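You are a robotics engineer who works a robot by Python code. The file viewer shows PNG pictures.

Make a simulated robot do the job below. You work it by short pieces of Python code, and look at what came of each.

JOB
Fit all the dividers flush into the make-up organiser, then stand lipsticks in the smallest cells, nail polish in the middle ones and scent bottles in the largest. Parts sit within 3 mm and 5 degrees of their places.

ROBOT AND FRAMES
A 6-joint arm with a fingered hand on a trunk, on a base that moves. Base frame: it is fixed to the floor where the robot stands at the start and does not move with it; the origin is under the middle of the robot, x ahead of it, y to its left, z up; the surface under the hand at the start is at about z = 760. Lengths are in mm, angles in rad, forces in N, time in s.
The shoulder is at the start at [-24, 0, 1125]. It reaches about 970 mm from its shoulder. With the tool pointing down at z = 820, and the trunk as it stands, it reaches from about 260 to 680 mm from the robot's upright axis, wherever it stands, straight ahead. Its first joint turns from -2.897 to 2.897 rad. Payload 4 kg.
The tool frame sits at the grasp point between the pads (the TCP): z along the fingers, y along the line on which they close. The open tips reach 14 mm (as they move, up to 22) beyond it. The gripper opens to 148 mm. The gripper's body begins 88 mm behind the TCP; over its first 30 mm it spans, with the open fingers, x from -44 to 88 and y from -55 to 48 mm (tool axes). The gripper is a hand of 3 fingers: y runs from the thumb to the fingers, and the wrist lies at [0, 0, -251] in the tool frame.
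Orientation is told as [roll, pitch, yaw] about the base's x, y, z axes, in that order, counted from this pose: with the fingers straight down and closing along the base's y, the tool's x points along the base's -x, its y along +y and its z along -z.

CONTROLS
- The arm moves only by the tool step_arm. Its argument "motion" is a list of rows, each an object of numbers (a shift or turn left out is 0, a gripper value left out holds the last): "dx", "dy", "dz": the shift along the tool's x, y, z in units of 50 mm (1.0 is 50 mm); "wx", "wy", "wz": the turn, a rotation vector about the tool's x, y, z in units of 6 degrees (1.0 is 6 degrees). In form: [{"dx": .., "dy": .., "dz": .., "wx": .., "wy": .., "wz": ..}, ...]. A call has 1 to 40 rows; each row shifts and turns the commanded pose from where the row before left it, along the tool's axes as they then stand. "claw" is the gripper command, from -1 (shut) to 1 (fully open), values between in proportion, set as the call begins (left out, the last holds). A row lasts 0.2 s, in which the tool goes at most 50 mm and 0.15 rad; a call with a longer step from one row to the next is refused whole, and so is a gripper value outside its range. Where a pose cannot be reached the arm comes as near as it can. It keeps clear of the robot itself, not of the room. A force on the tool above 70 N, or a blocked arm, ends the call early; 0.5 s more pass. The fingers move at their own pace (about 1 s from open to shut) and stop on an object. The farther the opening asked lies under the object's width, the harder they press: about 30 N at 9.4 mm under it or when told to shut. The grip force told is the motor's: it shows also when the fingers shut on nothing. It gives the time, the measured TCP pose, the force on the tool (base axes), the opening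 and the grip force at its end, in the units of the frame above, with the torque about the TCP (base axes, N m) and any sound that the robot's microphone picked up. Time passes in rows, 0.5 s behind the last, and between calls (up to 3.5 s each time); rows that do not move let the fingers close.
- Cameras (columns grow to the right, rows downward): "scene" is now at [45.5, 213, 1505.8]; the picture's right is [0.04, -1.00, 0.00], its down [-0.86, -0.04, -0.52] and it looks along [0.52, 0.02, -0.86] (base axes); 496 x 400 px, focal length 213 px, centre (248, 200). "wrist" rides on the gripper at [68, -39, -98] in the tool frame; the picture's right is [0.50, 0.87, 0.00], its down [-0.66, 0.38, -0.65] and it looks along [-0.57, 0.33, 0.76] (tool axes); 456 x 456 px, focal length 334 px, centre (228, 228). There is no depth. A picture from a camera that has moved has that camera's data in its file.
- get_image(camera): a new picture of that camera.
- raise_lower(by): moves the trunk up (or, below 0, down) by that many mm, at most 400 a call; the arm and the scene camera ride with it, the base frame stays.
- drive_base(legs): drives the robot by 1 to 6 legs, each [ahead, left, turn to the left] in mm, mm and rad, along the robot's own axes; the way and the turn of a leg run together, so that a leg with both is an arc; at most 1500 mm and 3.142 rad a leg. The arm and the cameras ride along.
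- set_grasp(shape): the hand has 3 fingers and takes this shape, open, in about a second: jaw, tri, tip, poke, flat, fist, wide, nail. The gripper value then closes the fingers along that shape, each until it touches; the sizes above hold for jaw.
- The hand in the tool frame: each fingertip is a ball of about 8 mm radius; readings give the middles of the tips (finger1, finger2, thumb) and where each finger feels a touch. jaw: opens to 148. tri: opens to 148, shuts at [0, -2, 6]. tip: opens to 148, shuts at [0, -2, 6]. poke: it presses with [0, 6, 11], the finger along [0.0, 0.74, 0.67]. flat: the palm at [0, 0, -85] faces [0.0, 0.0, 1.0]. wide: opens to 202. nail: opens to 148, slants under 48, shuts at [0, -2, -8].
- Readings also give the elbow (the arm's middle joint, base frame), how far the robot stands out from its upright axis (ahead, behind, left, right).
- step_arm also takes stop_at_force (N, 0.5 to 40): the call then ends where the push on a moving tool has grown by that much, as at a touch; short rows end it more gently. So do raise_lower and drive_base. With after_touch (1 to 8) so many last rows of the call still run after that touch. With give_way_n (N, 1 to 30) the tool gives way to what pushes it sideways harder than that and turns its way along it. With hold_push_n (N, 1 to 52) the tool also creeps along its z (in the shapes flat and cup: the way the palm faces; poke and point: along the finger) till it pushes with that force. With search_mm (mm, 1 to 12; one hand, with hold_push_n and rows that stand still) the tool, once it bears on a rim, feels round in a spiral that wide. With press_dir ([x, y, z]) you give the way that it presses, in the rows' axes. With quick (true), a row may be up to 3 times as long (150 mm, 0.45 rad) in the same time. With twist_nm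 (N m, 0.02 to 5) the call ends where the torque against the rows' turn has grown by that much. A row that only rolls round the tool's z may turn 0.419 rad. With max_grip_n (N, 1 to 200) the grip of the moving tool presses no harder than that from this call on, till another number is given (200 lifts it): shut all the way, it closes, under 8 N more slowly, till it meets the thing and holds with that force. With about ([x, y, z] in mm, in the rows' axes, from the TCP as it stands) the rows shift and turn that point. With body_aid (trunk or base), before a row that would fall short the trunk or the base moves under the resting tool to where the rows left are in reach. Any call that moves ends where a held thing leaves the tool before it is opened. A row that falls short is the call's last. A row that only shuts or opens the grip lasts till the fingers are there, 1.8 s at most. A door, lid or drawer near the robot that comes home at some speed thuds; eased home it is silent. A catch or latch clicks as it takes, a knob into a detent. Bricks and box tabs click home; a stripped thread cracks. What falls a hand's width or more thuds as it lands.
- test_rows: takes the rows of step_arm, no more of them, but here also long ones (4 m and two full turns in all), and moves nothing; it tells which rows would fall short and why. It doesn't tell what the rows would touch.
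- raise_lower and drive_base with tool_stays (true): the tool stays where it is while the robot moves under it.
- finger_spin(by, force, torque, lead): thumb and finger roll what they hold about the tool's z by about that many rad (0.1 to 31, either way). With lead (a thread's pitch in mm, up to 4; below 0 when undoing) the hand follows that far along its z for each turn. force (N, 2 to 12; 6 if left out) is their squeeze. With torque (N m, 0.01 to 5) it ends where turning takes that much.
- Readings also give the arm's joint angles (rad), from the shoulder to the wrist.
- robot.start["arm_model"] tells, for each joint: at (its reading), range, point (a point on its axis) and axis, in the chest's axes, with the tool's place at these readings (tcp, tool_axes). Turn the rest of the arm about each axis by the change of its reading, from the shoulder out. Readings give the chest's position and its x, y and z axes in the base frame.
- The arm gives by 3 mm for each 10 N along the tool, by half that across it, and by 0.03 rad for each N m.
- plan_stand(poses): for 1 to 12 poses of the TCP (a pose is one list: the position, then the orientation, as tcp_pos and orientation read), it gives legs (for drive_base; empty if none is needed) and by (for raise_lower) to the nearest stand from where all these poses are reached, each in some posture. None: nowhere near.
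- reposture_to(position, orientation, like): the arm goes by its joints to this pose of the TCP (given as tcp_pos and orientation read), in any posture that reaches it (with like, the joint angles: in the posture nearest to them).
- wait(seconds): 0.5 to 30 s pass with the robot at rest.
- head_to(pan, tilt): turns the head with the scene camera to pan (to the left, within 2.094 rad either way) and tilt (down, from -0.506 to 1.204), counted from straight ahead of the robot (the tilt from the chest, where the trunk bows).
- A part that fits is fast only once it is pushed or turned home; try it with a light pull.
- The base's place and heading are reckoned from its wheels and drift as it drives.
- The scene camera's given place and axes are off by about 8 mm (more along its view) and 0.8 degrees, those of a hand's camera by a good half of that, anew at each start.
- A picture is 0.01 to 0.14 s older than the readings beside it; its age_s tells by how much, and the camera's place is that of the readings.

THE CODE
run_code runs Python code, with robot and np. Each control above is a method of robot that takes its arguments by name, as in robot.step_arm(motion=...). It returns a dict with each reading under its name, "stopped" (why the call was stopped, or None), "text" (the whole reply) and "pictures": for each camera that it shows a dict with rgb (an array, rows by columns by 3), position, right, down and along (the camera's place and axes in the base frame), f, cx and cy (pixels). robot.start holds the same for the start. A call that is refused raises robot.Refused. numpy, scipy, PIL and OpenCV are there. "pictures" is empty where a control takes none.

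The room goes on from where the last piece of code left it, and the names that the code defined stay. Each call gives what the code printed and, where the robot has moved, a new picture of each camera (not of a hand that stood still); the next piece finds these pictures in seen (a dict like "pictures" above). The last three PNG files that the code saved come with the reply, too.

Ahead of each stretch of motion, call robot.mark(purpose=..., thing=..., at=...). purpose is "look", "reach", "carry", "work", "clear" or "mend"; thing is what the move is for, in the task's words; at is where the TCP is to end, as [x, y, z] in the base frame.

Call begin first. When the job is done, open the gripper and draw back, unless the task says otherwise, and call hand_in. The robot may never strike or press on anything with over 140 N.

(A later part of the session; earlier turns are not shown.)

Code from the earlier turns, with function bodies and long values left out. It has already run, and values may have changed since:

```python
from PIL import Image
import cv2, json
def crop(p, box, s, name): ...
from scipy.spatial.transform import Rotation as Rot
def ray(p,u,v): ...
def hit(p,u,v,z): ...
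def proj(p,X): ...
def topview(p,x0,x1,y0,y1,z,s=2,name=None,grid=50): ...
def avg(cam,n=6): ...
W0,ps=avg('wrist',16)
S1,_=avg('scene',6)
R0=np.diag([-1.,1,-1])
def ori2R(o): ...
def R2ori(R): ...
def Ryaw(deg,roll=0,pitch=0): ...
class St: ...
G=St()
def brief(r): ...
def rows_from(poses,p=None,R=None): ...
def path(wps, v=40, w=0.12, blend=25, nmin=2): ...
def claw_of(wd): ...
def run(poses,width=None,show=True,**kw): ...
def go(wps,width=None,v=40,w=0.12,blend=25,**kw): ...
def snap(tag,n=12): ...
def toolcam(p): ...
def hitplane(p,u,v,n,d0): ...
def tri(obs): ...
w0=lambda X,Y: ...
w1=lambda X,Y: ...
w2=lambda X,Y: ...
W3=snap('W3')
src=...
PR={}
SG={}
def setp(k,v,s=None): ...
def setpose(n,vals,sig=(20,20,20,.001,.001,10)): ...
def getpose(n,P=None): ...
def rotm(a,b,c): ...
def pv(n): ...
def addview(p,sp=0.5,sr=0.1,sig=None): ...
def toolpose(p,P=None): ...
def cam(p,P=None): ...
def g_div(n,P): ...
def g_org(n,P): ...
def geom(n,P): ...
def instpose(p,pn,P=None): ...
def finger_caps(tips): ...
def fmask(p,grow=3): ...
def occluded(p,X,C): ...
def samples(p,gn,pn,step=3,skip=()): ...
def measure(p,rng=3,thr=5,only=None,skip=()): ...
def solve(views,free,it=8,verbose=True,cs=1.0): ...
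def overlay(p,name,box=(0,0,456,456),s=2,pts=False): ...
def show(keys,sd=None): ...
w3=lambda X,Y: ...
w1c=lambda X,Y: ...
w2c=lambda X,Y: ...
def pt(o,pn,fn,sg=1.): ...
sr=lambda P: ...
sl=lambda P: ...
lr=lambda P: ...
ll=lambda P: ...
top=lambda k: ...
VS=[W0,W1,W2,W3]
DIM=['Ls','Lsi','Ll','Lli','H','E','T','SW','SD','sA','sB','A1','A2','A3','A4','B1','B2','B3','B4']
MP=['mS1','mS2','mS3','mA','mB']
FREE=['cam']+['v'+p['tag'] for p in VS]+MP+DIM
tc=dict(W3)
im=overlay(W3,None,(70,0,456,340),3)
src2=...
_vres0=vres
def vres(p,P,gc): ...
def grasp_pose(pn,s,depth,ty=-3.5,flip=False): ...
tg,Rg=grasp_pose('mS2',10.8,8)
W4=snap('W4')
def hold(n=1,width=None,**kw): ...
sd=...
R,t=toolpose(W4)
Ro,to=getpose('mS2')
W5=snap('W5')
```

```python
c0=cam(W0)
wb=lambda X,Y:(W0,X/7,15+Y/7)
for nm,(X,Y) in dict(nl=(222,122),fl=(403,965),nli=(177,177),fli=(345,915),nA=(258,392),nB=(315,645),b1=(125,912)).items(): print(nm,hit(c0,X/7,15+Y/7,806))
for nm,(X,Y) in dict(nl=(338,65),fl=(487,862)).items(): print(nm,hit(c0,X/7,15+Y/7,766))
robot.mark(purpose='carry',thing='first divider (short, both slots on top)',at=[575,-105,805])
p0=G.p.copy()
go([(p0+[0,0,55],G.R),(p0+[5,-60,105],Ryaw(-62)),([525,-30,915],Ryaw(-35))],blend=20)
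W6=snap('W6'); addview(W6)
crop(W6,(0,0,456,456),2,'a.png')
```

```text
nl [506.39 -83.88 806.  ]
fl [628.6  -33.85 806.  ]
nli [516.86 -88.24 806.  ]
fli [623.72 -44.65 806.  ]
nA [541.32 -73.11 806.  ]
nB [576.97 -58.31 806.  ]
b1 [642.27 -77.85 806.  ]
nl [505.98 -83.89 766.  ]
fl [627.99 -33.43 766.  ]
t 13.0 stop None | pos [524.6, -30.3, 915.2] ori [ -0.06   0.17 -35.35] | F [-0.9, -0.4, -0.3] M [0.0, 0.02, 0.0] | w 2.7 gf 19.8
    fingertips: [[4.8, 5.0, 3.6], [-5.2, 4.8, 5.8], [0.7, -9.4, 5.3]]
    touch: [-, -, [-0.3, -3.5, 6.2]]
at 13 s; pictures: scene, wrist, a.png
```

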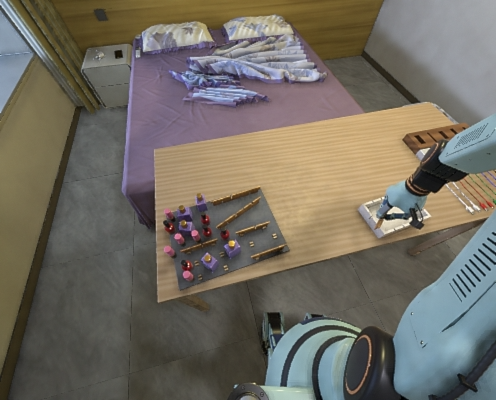

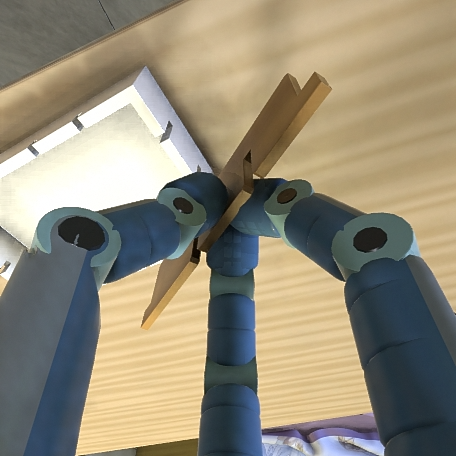

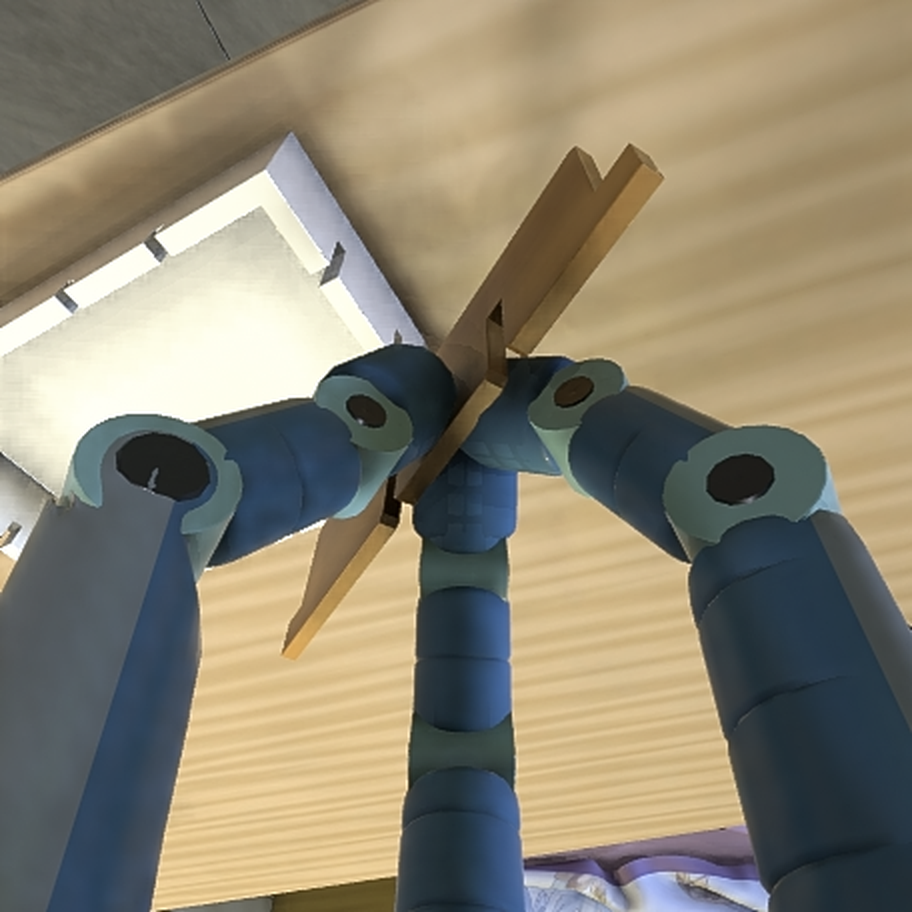

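```python
for k,v in dict(oA=131.5,oB=210.5,iA=116,iB=195,oH=40,oF=36,NW=4.85,ND=12,NC=0.0,b1=59.5,b2=19.85,b3=-19.85,b4=-59.5,aA=-30.3,aB=8.6).items(): setp(k,v,3)
ODIM=['oA','oB','iA','iB','oH','oF','NW','ND','b1','b2','b3','b4','aA','aB']
th=np.deg2rad(22.3); ea=np.array([np.cos(th),np.sin(th),0]); eb=np.array([-np.sin(th),np.cos(th),0])
c=np.array([567.5,-58.9,806])-eb*105.2
setpose('O',[c[0],c[1],806,0,0,22.3],(20,20,20,.001,.001,10))
# held frame = tool frame turned by R0 (x flipped, z up)
def held_init(pn,p,world):
    Rt,tt=toolpose(p); Ro,to=getpose(world); A=(Rt@R0).T
    setpose(pn,list(A@(to-tt))+list(Rot.from_matrix(A@Ro).as_euler('xyz',degrees=True)),(5,5,5,8,8,8))
held_init('h6',W4,'mS2'); print(pv('h6'))
W6['objs']=[('O','O'),('S2','h6')]
w6=lambda X,Y:(W6,X/2,Y/2)
pt(w6(653,172),'h6',sl); pt(w6(289,656),'h6',sr); pt(w6(578,147),'h6',lambda P:[P['Lsi']/2,P['T']/2,-P['H']]); pt(w6(631,144),'h6',lambda P:[P['Ls']/2,P['T']/2,-P['E']])
pt(w6(267,171),'O',lambda P:[-P['oA']/2,P['oB']/2,0]); pt(w6(290,132),'O',lambda P:[-P['oA']/2,P['oB']/2,-P['oH']])
pt(wb(222,122),'O',lambda P:[-P['oA']/2,P['oB']/2,0]); pt(wb(403,965),'O',lambda P:[P['oA']/2,P['oB']/2,0]); pt(wb(338,65),'O',lambda P:[-P['oA']/2,P['oB']/2,-P['oH']]); pt(wb(487,862),'O',lambda P:[P['oA']/2,P['oB']/2,-P['oH']])
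pt(wb(345,915),'O',lambda P:[P['iA']/2,P['iB']/2,0])
W0['objs'].append(('O','O'))
VS.append(W6)
solve([W0,W6],['O','h6','oH'],cs=5); print(pv('O'),pv('h6'),PR['oH'])
overlay(W6,'a.png',(0,50,350,350),4)
```

```text
[  10.63   -2.97    1.92   -0.11    0.19 -179.96]
fit [('W0', 775, 0.18), ('W6', 12, 0.11)]
[ 606.41 -156.05  806.94    0.      0.     22.17] [  10.73   -2.01    2.5    -3.04    0.13 -180.4 ] 40.10883585707514
at 13 s; pictures: a.png
```

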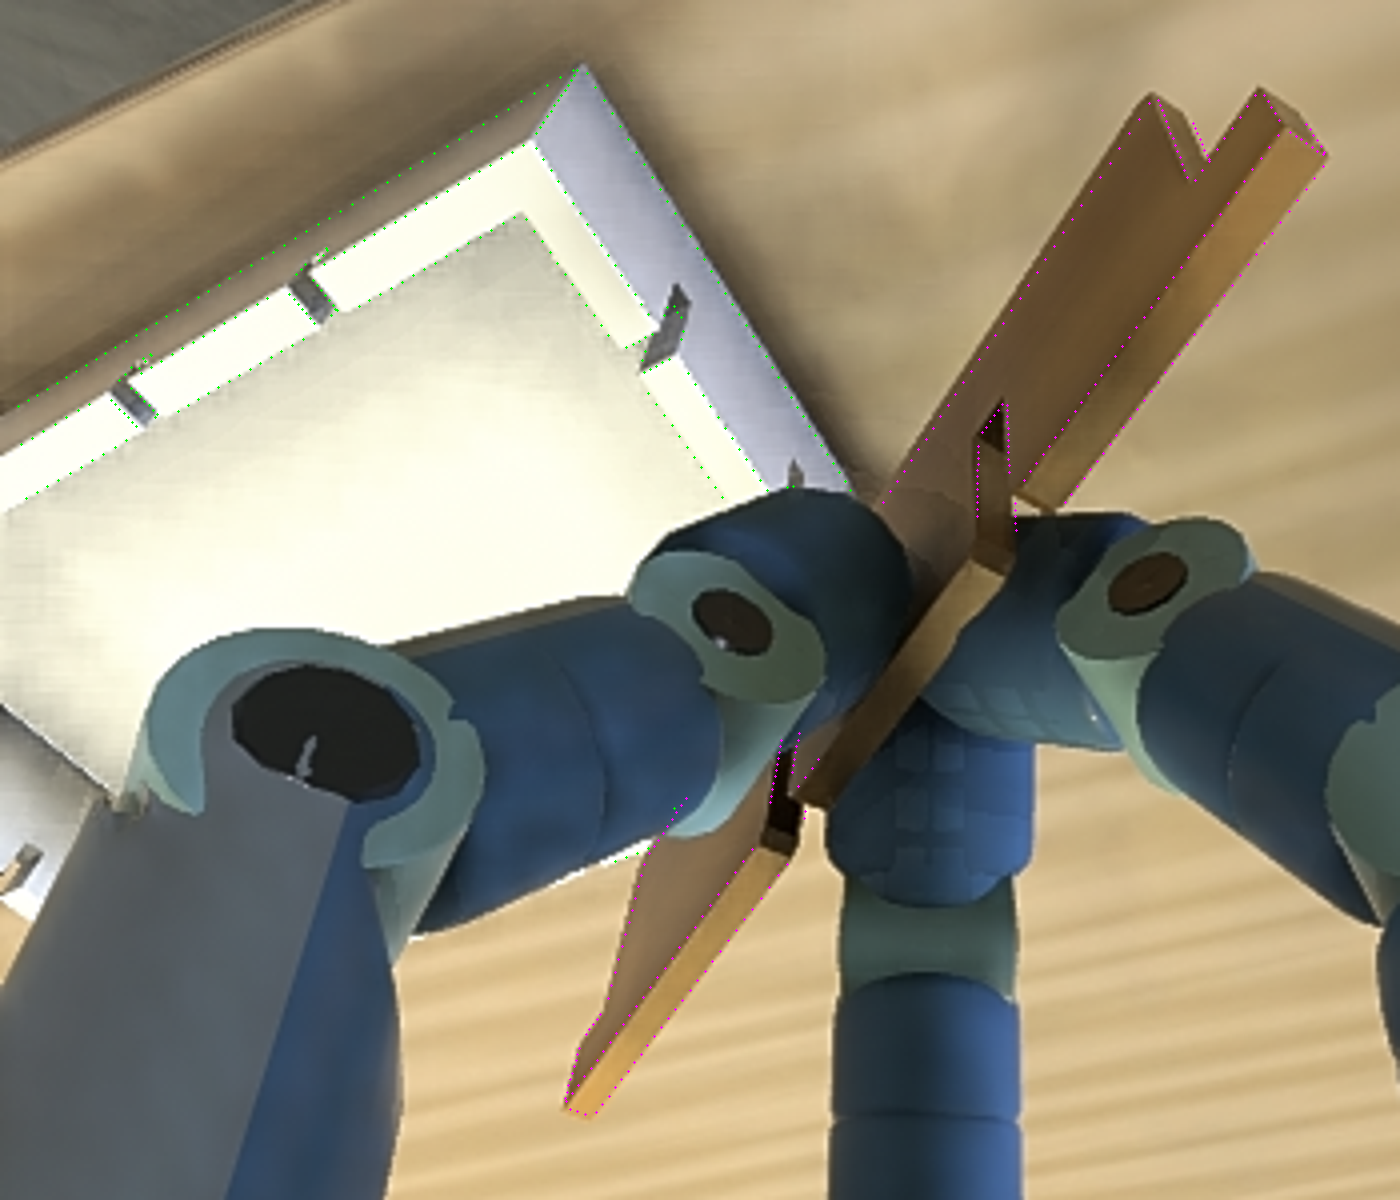

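```python
HP=['h6']
def allfree(): return ['cam','O']+['v'+p['tag'] for p in VS]+MP+DIM+ODIM+HP
for rng in (2,1.5):
    measure(W6,rng); measure(W0,rng,only=['O']); sd=solve(VS,allfree())
show(DIM+ODIM,sd); print('cam',pv('cam'),'O',pv('O'),'h',pv('h6'))
def slot_pose(kind,k,h):
    Ro,to=getpose('O')
    if kind=='S': return Ro@rotm(0,0,180), to+Ro@np.array([0,PR[k],h])
    return Ro@rotm(0,0,90), to+Ro@np.array([PR[k],0,h])
def tool_for(hn,Rw,tw):
    Rh,th=getpose(hn); Rt=Rw@Rh.T@R0; return tw-Rt@R0@th, Rt
tg,Rg=tool_for('h6',*slot_pose('S','b1',44))
print(tg,np.rad2deg(R2ori(Rg)))
R,t=toolpose(W6); print(t,G.p)
G.p=t.copy(); G.R=R.copy()
go([(tg+[0,0,28],Rg),(tg,Rg)],v=35,blend=15)
W7=snap('W7'); addview(W7); W7['objs']=[('O','O'),('S2','h7')]; setpose('h7',pv('h6'),(5,5,5,8,8,8))
overlay(W7,'a.png',(0,0,400,400),3)
```

```text
fit [('W0', 1017, 0.17), ('W1', 541, 0.16), ('W2', 566, 0.13), ('W3', 786, 0.08), ('W4', 729, 0.12), ('W6', 617, 0.11)]
fit [('W0', 1008, 0.17), ('W1', 541, 0.16), ('W2', 566, 0.13), ('W3', 786, 0.08), ('W4', 729, 0.12), ('W6', 608, 0.11)]
{'Ls': (131.9, 0.3), 'Lsi': (115.78, 0.26), 'Ll': (211.0, 0.75), 'Lli': (194.71, 0.55), 'H': (35.62, 0.18), 'E': (9.7, 0.11), 'T': (3.87, 0.02), 'SW': (4.9, 0.07), 'SD': (18.26, 0.16), 'sA': (30.4, 0.1), 'sB': (-8.6, 0.09), 'A1': (59.52, 0.35), 'A2': (19.77, 0.3), 'A3': (-20.36, 0.33), 'A4': (-60.24, 0.41), 'B1': (59.39, 0.36), 'B2': (19.5, 0.33), 'B3': (-20.39, 0.54), 'B4': (-60.18, 0.49), 'oA': (132.05, 0.72), 'oB': (210.45, 1.91), 'iA': (116.35, 0.61), 'iB': (194.93, 1.9), 'oH': (41.1, 0.38), 'oF': (36.49, 0.81), 'NW': (4.52, 0.16), 'ND': (11.18, 1.06), 'b1': (59.6, 0.98), 'b2': (20.02, 1.09), 'b3': (-19.85, 3.0), 'b4': (-59.5, 3.0), 'aA': (-30.34, 0.2), 'aB': (8.48, 0.37)}
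cam [-0.79  0.24  3.58  0.22  0.13  0.02] O [ 606.65 -155.86  806.56    0.      0.     22.36] h [  10.59   -2.11    3.03   -1.65    0.2  -180.34]
[ 573.41 -102.97  847.51] [-1.65  0.21 22.7 ]
[524.98 -29.73 915.53] [525. -30. 915.]
t 16.0 stop None | pos [574.2, -105.2, 848.8] ori [-1.72 -0.23 22.8 ] | F [-1.1, 0.0, -0.8] M [0.03, 0.0, -0.07] | w 2.7 gf 19.8
    fingertips: [[4.8, 5.0, 3.6], [-5.2, 4.8, 5.8], [0.7, -9.4, 5.3]]
    touch: [-, -, [-0.3, -3.6, 6.5]]
at 16 s; pictures: scene, wrist, a.png
```

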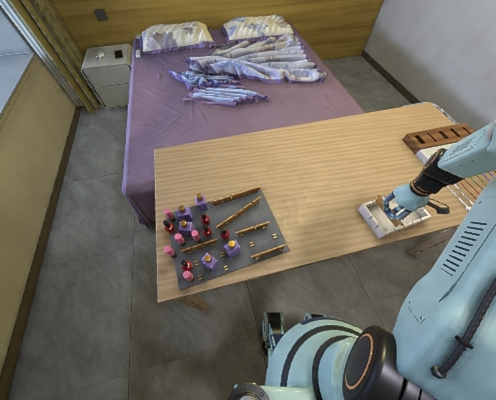

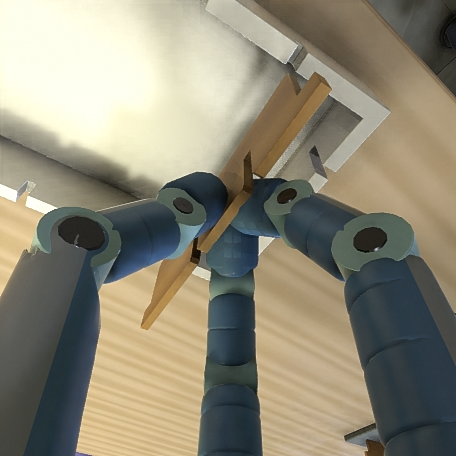

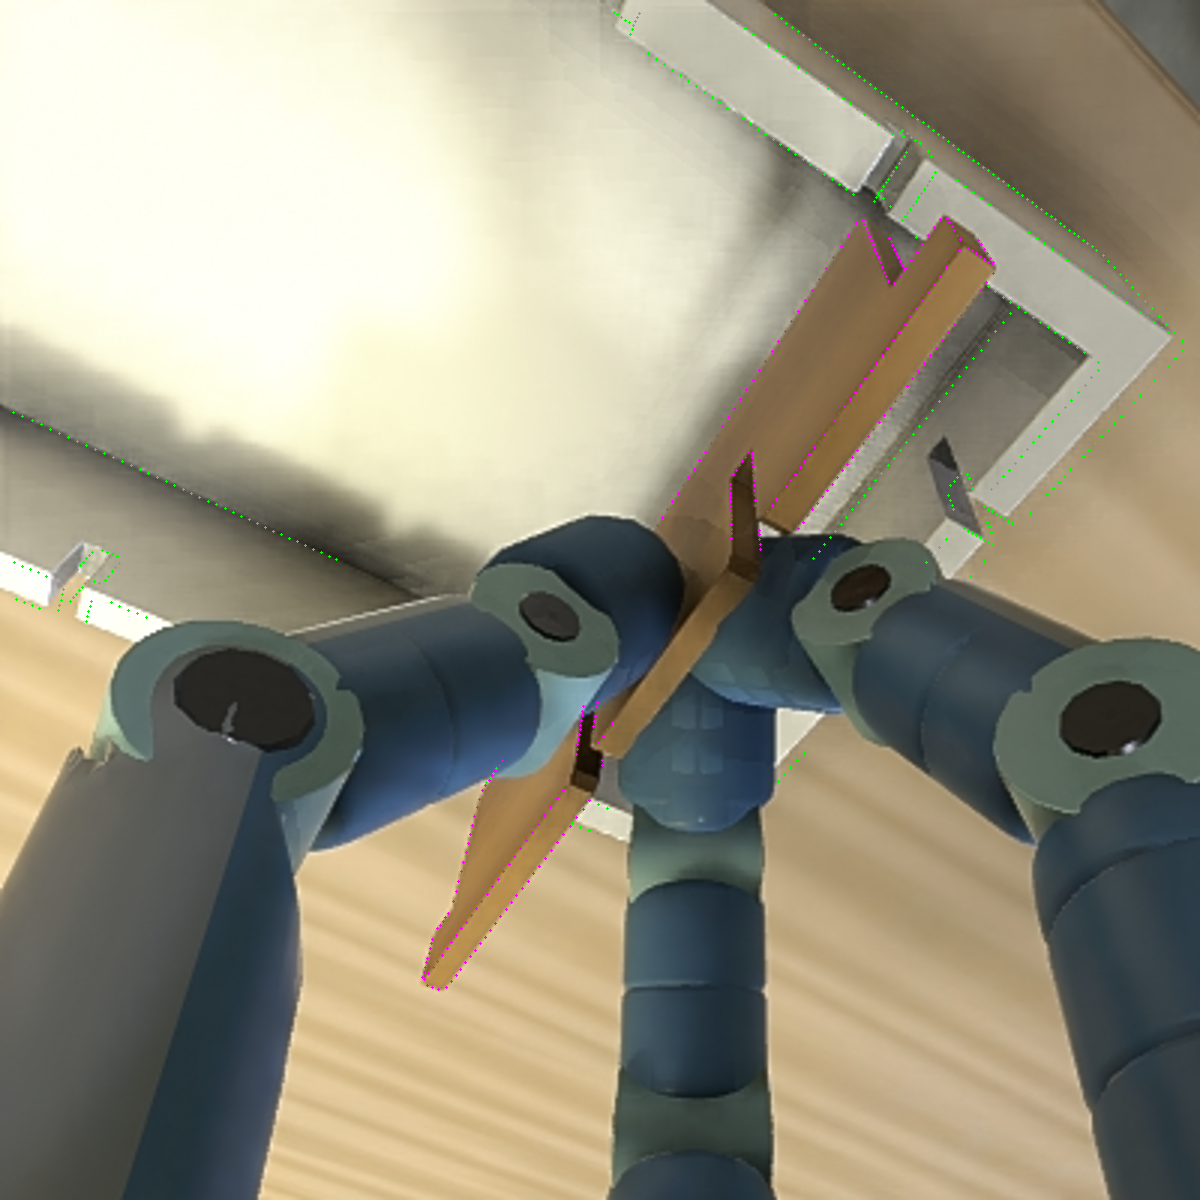

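```python
VS.append(W7); HP.append('h7')
w7=lambda X,Y:(W7,X/3,Y/3)
pt(w7(1171,336),'O',lambda P:[-P['oA']/2,P['oB']/2,0],0.5); pt(w7(1089,355),'O',lambda P:[-P['iA']/2,P['iB']/2,0],0.5)
setp('NC',0.6,1); ODIM.append('NC')
solve(VS,allfree(),cs=5)
for rng in (3,2,1.5):
    for p in (W0,W6,W7): measure(p,rng)
    sd=solve(VS,allfree())
show(DIM+ODIM,sd); print('cam',pv('cam'),'O',pv('O'),'h',pv('h7'))
for p in VS: print(p['tag'],pv('v'+p['tag']))
def inorg(p,hn):
    Rh,th=instpose(p,hn); Ro,to=getpose(p.get('org','O')); return Ro.T@(th-to), Rot.from_matrix(Ro.T@Rh).as_euler('xyz',degrees=True)
print(inorg(W7,'h7'))
overlay(W7,'a.png',(260,20,400,200),7); crop(W7,(265,25,345,110),12,'b.png'); overlay(W7,'c.png',(0,160,60,220),12)
```

```text
fit [('W0', 1008, 0.18), ('W1', 541, 0.16), ('W2', 566, 0.14), ('W3', 786, 0.09), ('W4', 729, 0.13), ('W6', 608, 0.11), ('W7', 4, 0.21)]
fit [('W0', 1026, 0.18), ('W1', 541, 0.15), ('W2', 566, 0.14), ('W3', 786, 0.09), ('W4', 729, 0.13), ('W6', 617, 0.12), ('W7', 729, 0.13)]
fit [('W0', 1028, 0.17), ('W1', 541, 0.15), ('W2', 566, 0.14), ('W3', 786, 0.09), ('W4', 729, 0.13), ('W6', 613, 0.12), ('W7', 729, 0.13)]
fit [('W0', 1017, 0.17), ('W1', 541, 0.15), ('W2', 566, 0.14), ('W3', 786, 0.09), ('W4', 729, 0.13), ('W6', 610, 0.12), ('W7', 727, 0.12)]
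{'Ls': (131.86, 0.29), 'Lsi': (115.8, 0.25), 'Ll': (210.7, 0.73), 'Lli': (194.53, 0.54), 'H': (35.67, 0.18), 'E': (9.74, 0.11), 'T': (3.85, 0.02), 'SW': (4.86, 0.06), 'SD': (18.3, 0.15), 'sA': (30.43, 0.09), 'sB': (-8.59, 0.08), 'A1': (59.53, 0.34), 'A2': (19.82, 0.29), 'A3': (-20.28, 0.32), 'A4': (-60.13, 0.42), 'B1': (59.38, 0.36), 'B2': (19.53, 0.33), 'B3': (-20.37, 0.54), 'B4': (-60.11, 0.48), 'oA': (132.83, 0.38), 'oB': (210.84, 1.82), 'iA': (117.24, 0.34), 'iB': (195.15, 1.81), 'oH': (41.43, 0.3), 'oF': (36.13, 0.18), 'NW': (4.82, 0.15), 'ND': (10.39, 0.24), 'b1': (59.47, 0.91), 'b2': (19.62, 0.93), 'b3': (-20.58, 0.96), 'b4': (-59.5, 3.0), 'aA': (-30.52, 0.13), 'aB': (8.51, 0.38), 'NC': (-0.02, 0.08)}
cam [-1.    0.44  3.93  0.2   0.11  0.03] O [ 607.88 -156.69  804.35    0.      0.     22.3 ] h [  10.83   -2.01    2.79   -1.8     0.06 -180.35]
W0 [-2.37  0.37  0.05  0.05 -0.03 -0.1 ]
W1 [-0.11  0.1   0.25  0.03 -0.01  0.05]
W2 [-0.3   0.14 -0.24 -0.03  0.05  0.03]
W3 [ 0.5  -0.05 -0.47  0.03 -0.01 -0.1 ]
W4 [-0.09 -0.04  0.52  0.    0.04 -0.02]
W6 [ 0.13 -0.4  -0.22 -0.01  0.    0.  ]
W7 [-0.06  0.24  0.13  0.01  0.    0.04]
(array([-1.  , 58.53, 46.76]), array([  -0.06,    0.35, -179.81]))
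at 16 s; pictures: a.png, b.png, c.png
```

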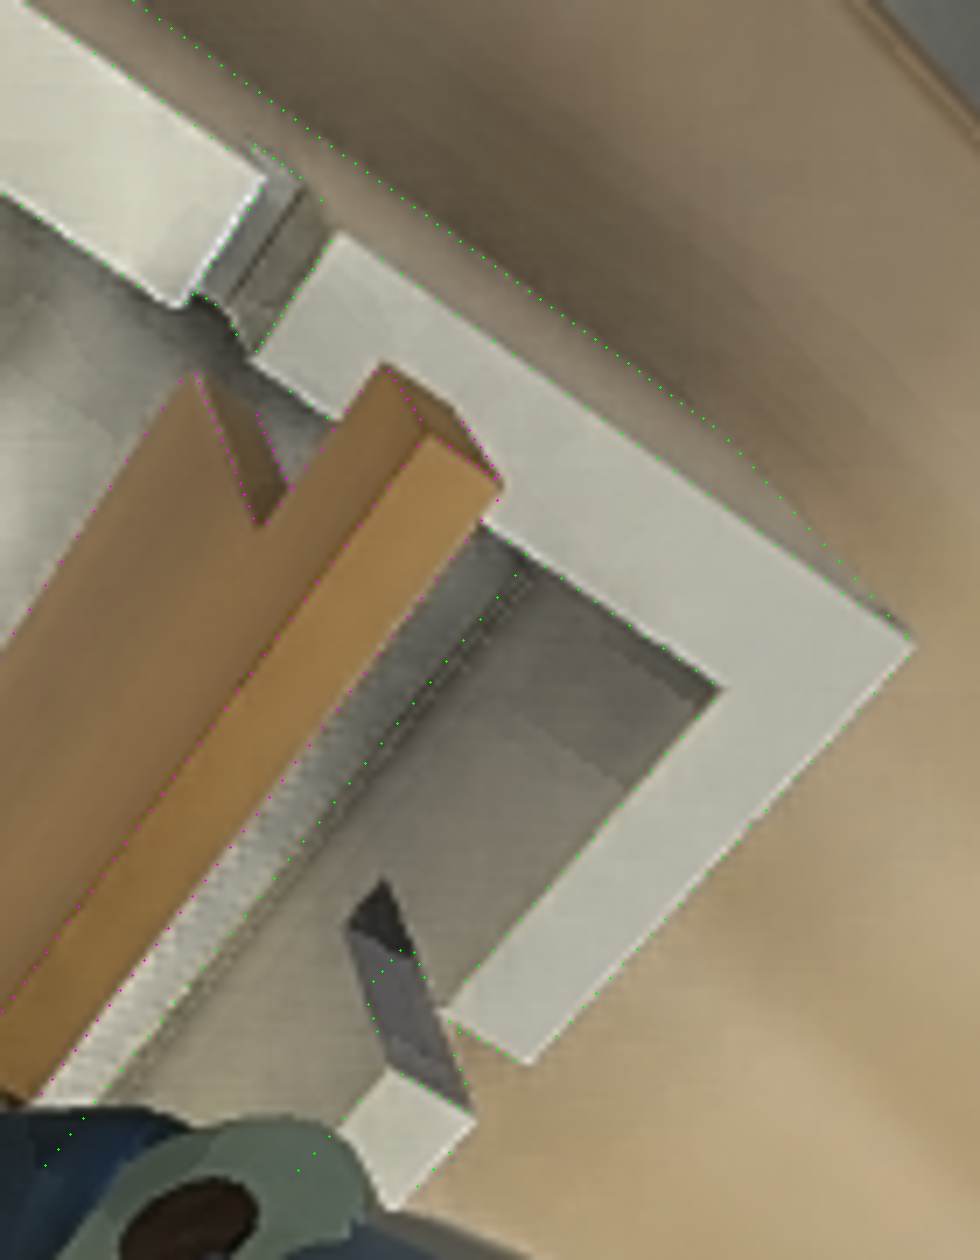

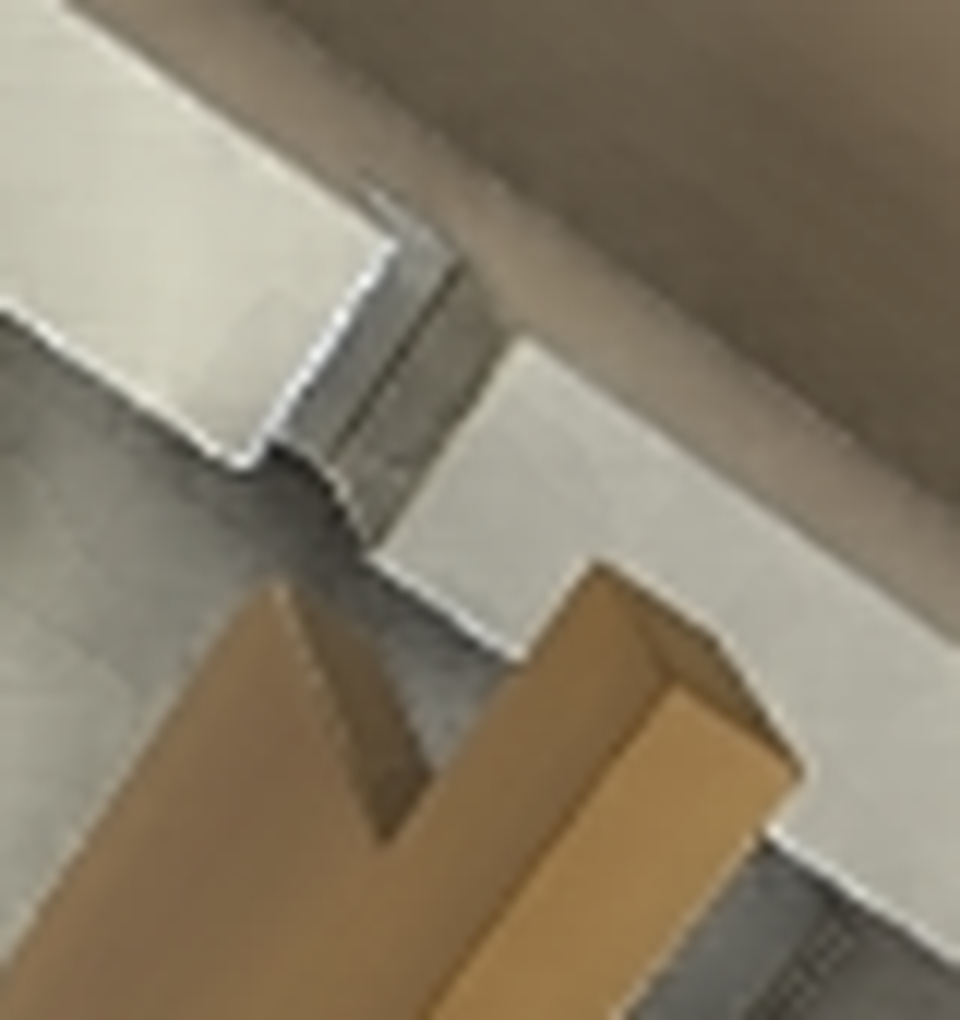

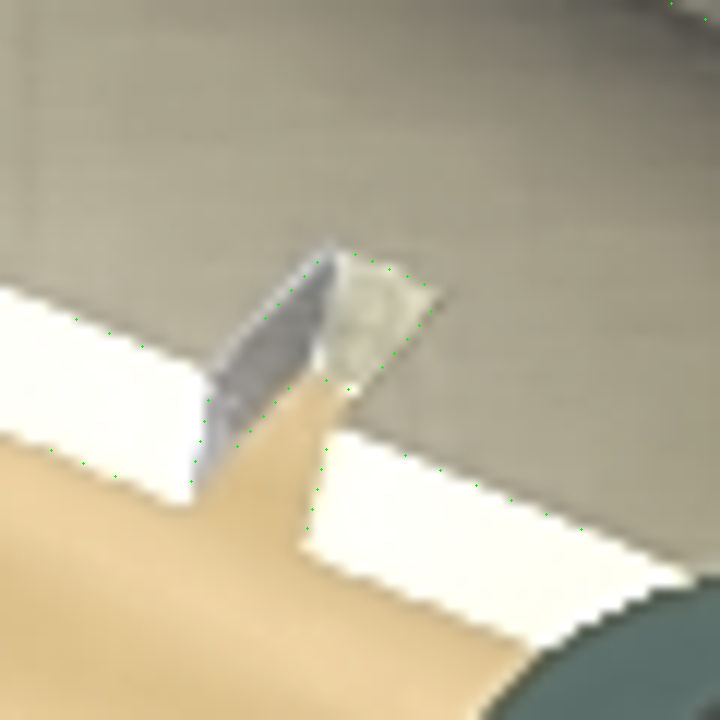

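```python
src=src.replace("H=P['H']; E=P['E'];","H=P['H']; E=P['E'+n];")
src=src.replace("""for sw,(o,i,Lo,Li,cuts) in enumerate(((A,a,Bq,b,[P['b%d'%k] for k in(1,2,3,4)]),(Bq,b,A,a,[P['aB'],P['aA']]))):""",
"""for sw,(o,i,Lo,Li,cn) in enumerate(((A,a,Bq,b,['b1','b2','b3','b4']),(Bq,b,A,a,['aB','aA']))):
        cuts=[P[k] for k in cn]; DD={P[k]:P['D'+k] for k in cn}""")
src=src.replace("""                for c in cuts:
                    add([x,y,0]""","""                for c in cuts:
                    D=DD[c]; add([x,y,0]""")
src=src.replace("""                for q in(-1,1): add([s*o,c+q*(w+ch),0]""","""                D=DD[c]
                for q in(-1,1): add([s*o,c+q*(w+ch),0]""")
src=src.replace("PR={}; SG={}; MU={}","")
open('fit.py','w').write(src+src2); exec(src); exec(src2)
for n,v in dict(S1=9.7,S2=9.7,S3=9.7,S4=9.7,A=14,B=18).items(): setp('E'+n,v,5); DIM.append('E'+n)
for n,v in dict(b1=10.4,b2=10.4,b3=10.4,b4=10.4,aA=16,aB=18).items(): setp('D'+n,v,5); ODIM.append('D'+n)
setp('NC',0,0.001)
for rng in (4,3,2,1.5):
    for p in VS: measure(p,rng if p is not W0 else min(rng,2))
    sd=solve(VS,allfree(),verbose=rng<2)
show(DIM+ODIM,sd); print('cam',pv('cam'),'O',pv('O'),'h',pv('h7'))
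print(inorg(W7,'h7'))
overlay(W0,'a.png',(270,225,420,305),8); overlay(W0,'b.png',(0,15,90,165),7); overlay(W6,'c.png',(0,60,220,200),6)
```

```text
fit [('W0', 1029, 0.18), ('W1', 553, 0.16), ('W2', 577, 0.13), ('W3', 838, 0.08), ('W4', 734, 0.13), ('W6', 631, 0.13), ('W7', 746, 0.13)]
{'Ls': (131.92, 0.29), 'Lsi': (115.84, 0.25), 'Ll': (210.33, 0.62), 'Lli': (194.46, 0.55), 'H': (35.7, 0.18), 'E': (9.18, 0.57), 'T': (3.85, 0.02), 'SW': (4.86, 0.06), 'SD': (18.32, 0.15), 'sA': (30.44, 0.09), 'sB': (-8.59, 0.08), 'A1': (59.5, 0.34), 'A2': (19.79, 0.29), 'A3': (-20.3, 0.32), 'A4': (-60.1, 0.39), 'B1': (59.48, 0.36), 'B2': (19.66, 0.31), 'B3': (-20.35, 0.54), 'B4': (-60.02, 0.48), 'ES1': (8.89, 1.31), 'ES2': (9.84, 0.14), 'ES3': (9.69, 0.16), 'ES4': (9.7, 5.0), 'EA': (9.67, 0.42), 'EB': (19.04, 0.46), 'oA': (132.81, 0.38), 'oB': (210.82, 1.82), 'iA': (117.22, 0.34), 'iB': (195.15, 1.81), 'oH': (41.5, 0.3), 'oF': (36.13, 0.18), 'NW': (4.81, 0.06), 'ND': (12.0, 3.0), 'b1': (59.47, 0.91), 'b2': (19.62, 0.93), 'b3': (-20.54, 0.96), 'b4': (-59.5, 3.0), 'aA': (-30.51, 0.12), 'aB': (8.4, 0.23), 'NC': 0.0, 'Db1': (10.44, 0.8), 'Db2': (10.17, 3.23), 'Db3': (10.44, 0.27), 'Db4': (10.4, 5.0), 'DaA': (20.05, 0.41), 'DaB': (19.99, 0.98)}
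cam [-1.03  0.37  3.92  0.2   0.13  0.02] O [ 607.89 -156.72  804.34    0.      0.     22.31] h [  10.87   -2.02    2.77   -1.83    0.06 -180.34]
(array([-0.95, 58.55, 46.71]), array([  -0.08,    0.35, -179.81]))
at 16 s; pictures: a.png, b.png, c.png
```

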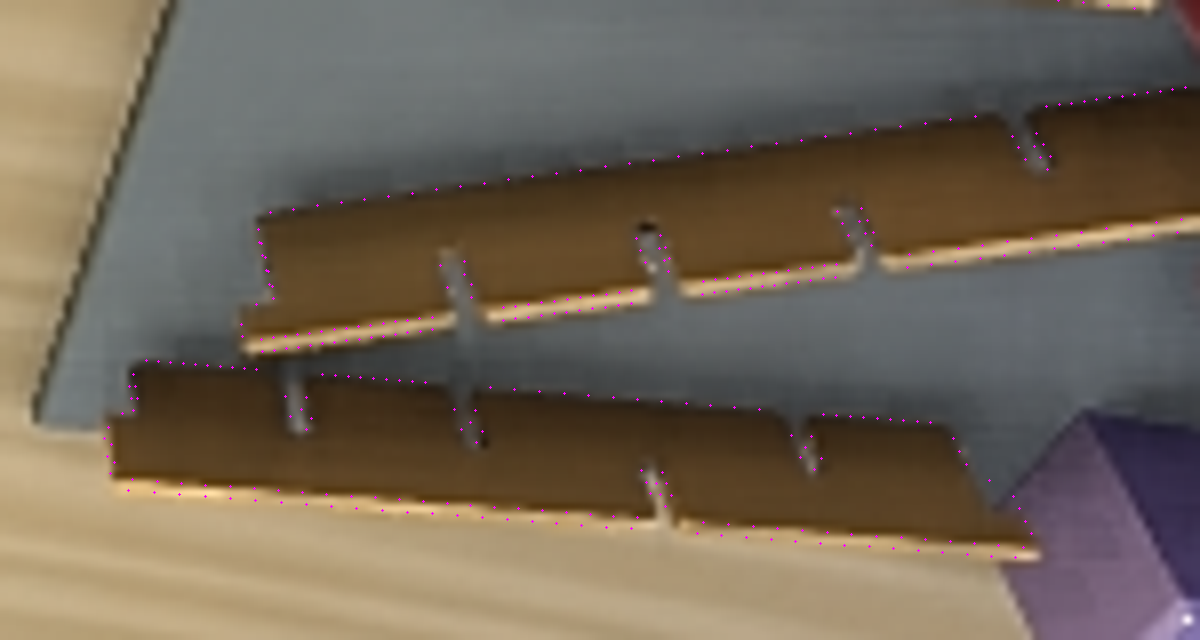

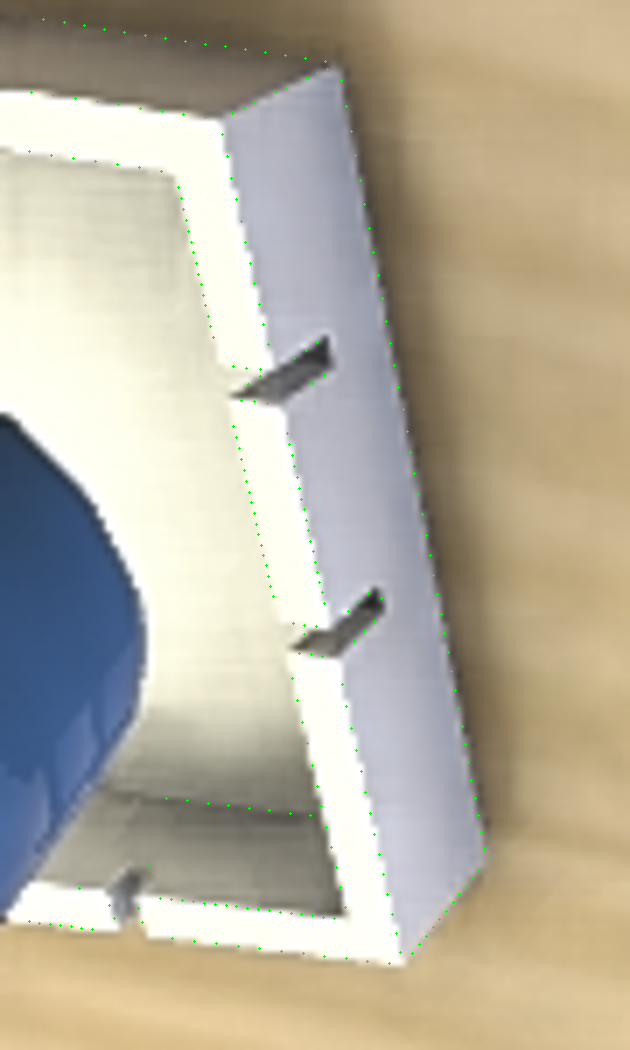

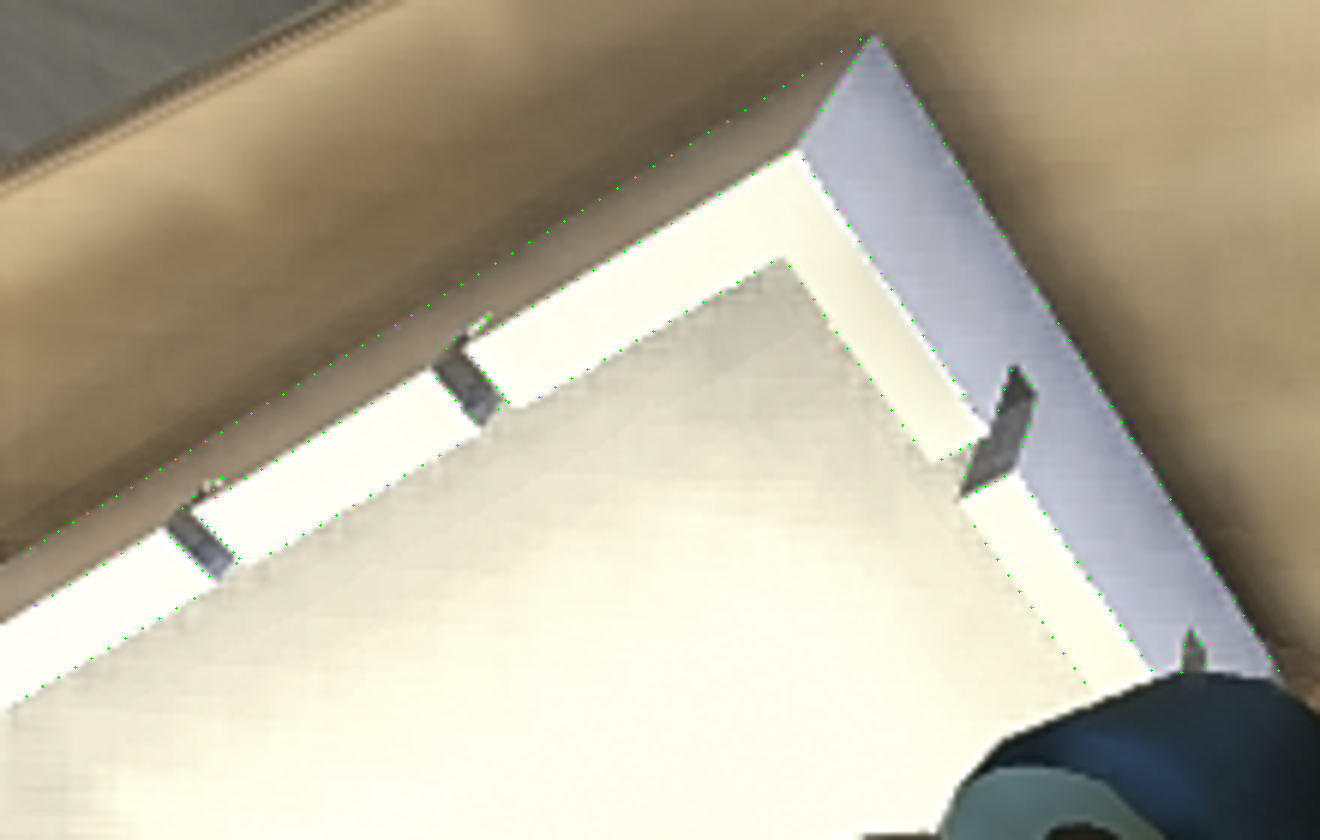

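```python
src=src.replace("""    for s in(-1,1):
        seg(s*L,0,s*L,-E,'ear')""","""    for s in(-1,1):
        E=P['E'+n+('p' if s>0 else '')]
        seg(s*L,0,s*L,-E,'ear')""")
src=src.replace("""        cuts=[P[k] for k in cn]; DD={P[k]:P['D'+k] for k in cn}
        for s in(-1,1):""","""        cuts=[P[k] for k in cn]
        for s in(-1,1):
            DD={P[k]:P['D'+k+('r' if sw and s<0 else '')] for k in cn}""")
open('fit.py','w').write(src+src2); exec(src); exec(src2)
for n,v in dict(S1=9.7,S2=9.7,S3=9.7,S4=9.7,A=19,B=10).items(): setp('E'+n+'p',v,5); DIM.append('E'+n+'p')
for n,v in dict(aA=10.4,aB=10.4).items(): setp('D'+n+'r',v,5); ODIM.append('D'+n+'r')
def drawall(p,c,objs,box,s):
    im=np.array(Image.fromarray(p['rgb']).crop(box).resize(((box[2]-box[0])*s,(box[3]-box[1])*s),Image.BICUBIC))
    for gn,pn in objs:
        R,t=instpose(p,pn); W=geom(gn,PR)[0]@R.T+t
        for a,b in W:
            f=np.linspace(0,1,max(int(np.linalg.norm(a-b)/1.5),2)); X=a+(b-a)*f[:,None]
            for u,v in proj(c,X[~occluded(dict(p,objs=objs),X,c['position'])]): cv2.circle(im,(int((u-box[0])*s),int((v-box[1])*s)),1,(0,255,0),-1)
    return im
Image.fromarray(drawall(W0,cam(W0),[('A','mA'),('B','mB')],(375,225,445,305),14)).save('a.png')
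Image.fromarray(drawall(W6,cam(W6),[('O','O')],(0,220,50,290),14)).save('b.png')
crop(S1,(350,180,440,245),12,'c.png')
```

```text
at 16 s; pictures: a.png, b.png, c.png
```

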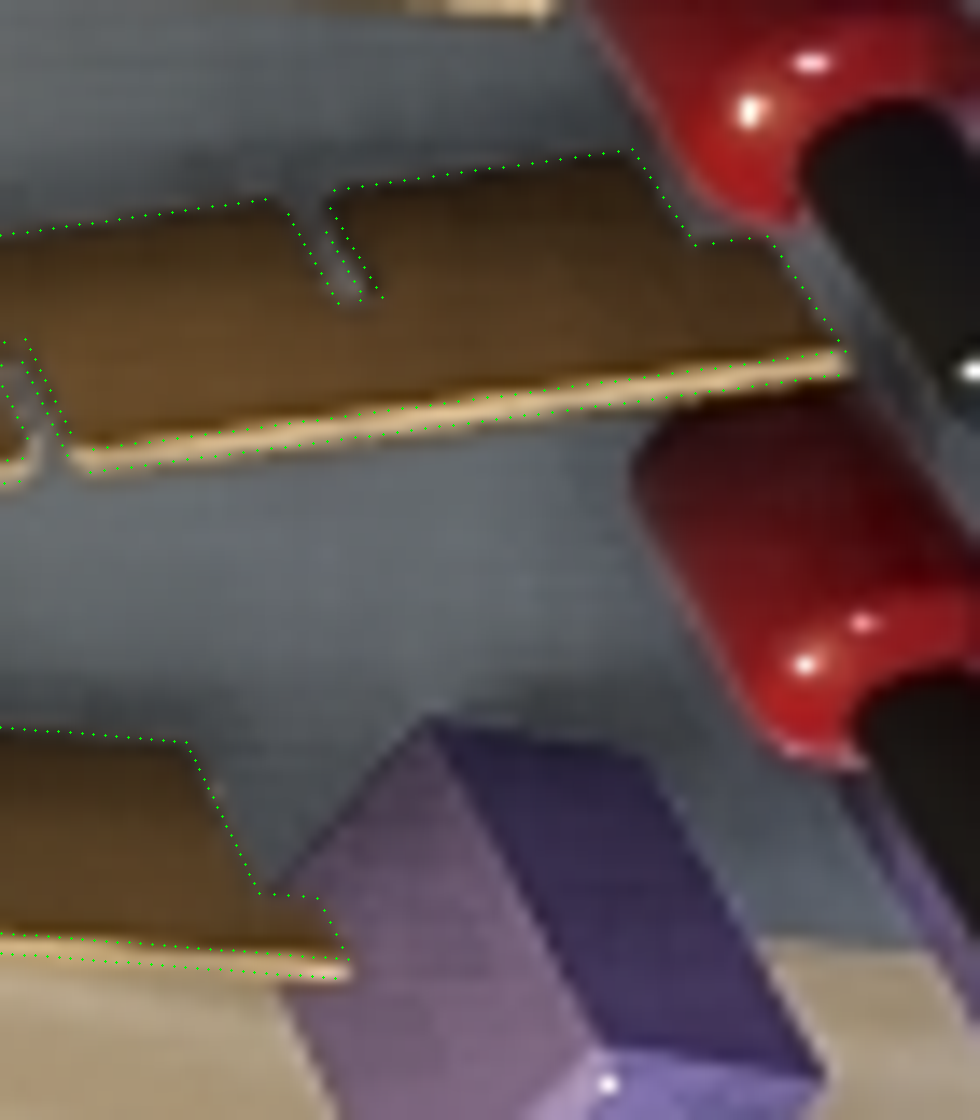

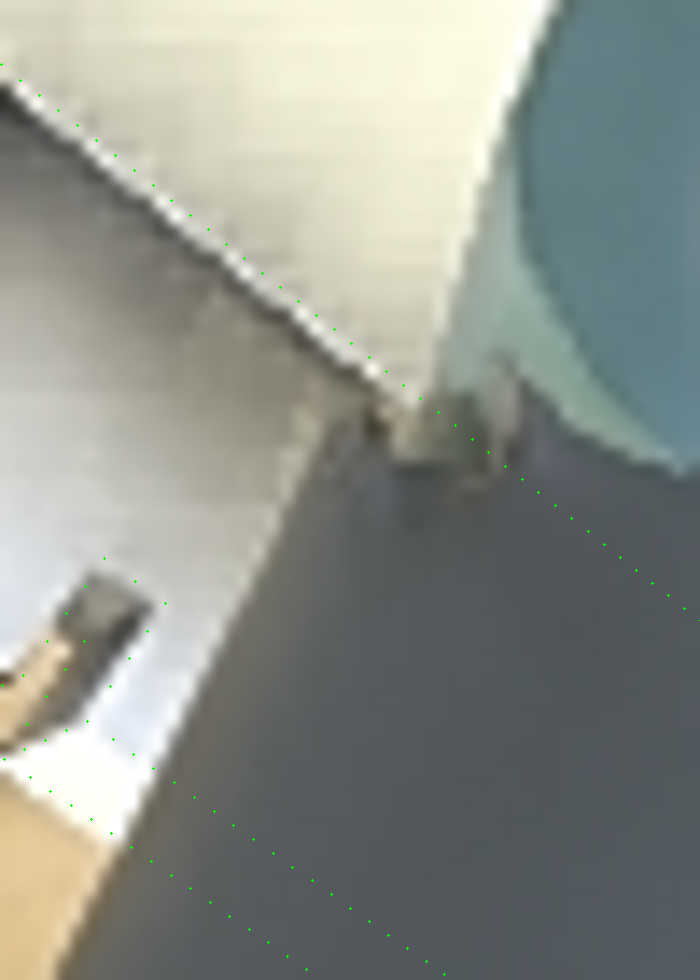

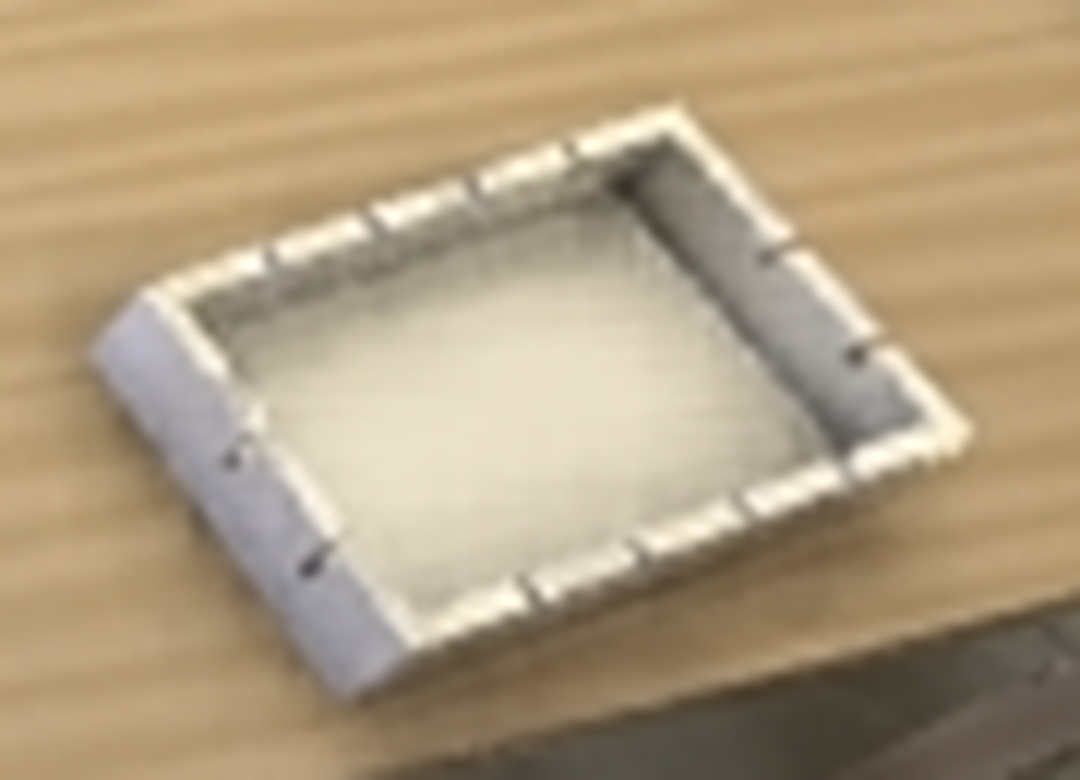

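```python
G.n=7
def look(objs,held=None,prev=None,rngs=(4,2.5,1.5),free=(),n=10,sp=0.6,keep=True,verbose=True):
    G.n+=1; tag='W%d'%G.n; p=snap(tag,n); addview(p,sp=sp); p['objs']=list(objs); fr=['v'+tag]+list(free)
    if held:
        hn='h%d'%G.n; setpose(hn,pv(prev or G.h),(3,3,3,5,5,5)); p['objs'].append((held,hn)); G.h=hn; fr.append(hn)
    for rng in rngs:
        measure(p,rng); sd=solve([p],fr,verbose=verbose and rng==rngs[-1],cs=1 if rng<3 else 2)
    if keep:
        VS.append(p)
        if held: HP.append(hn)
    G.v=p
    if verbose:
        print(tag,'view corr',pv('v'+tag))
        if held: print(' held',pv(hn),' in org',*inorg(p,hn))
    return p
def servo_target(p,hn,Rw,tw):
    tg,Rg=tool_for(hn,Rw,tw); R,t=toolpose(p)
    return G.p+(tg-t), Rg@R.T@G.R
def line(q,Q,step=4,nmin=2):
    n=max(int(np.ceil(np.linalg.norm(q-G.p)/step)),nmin); dr=Rot.from_matrix(G.R.T@Q).as_rotvec()
    return [(G.p+(q-G.p)*k/n, G.R@Rot.from_rotvec(dr*k/n).as_matrix()) for k in range(1,n+1)]
G.h='h7'
q,Q=servo_target(W7,'h7',*slot_pose('S','b1',38.2))
print(q-G.p)
run(line(q,Q,4),stop_at_force=3)
p=look([('O','O')],'S2'); print(PR['b1'])
overlay(p,'a.png',(100,0,400,350),3)
```

```text
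[ 0.5   1.24 -8.44]
t 17.0 stop None | pos [574.7, -103.0, 838.6] ori [-1.72  0.23 22.86] | F [0.2, 0.4, 0.3] M [0.0, 0.02, 0.02] | w 2.7 gf 20.0
    fingertips: [[4.8, 5.0, 3.6], [-5.2, 4.8, 5.8], [0.7, -9.4, 5.3]]
    touch: [-, -, [0.2, -3.7, 6.1]]
fit [('W8', 752, 0.15)]
W8 view corr [-0.87 -0.04 -0.58  0.11  0.04  0.03]
 held [  10.85   -2.04    2.83   -1.86    0.03 -180.32]  in org [ 0.06 60.44 36.11] [  -0.26   -0.14 -179.8 ]
59.47077563244952
at 17 s; pictures: scene, wrist, a.png
```

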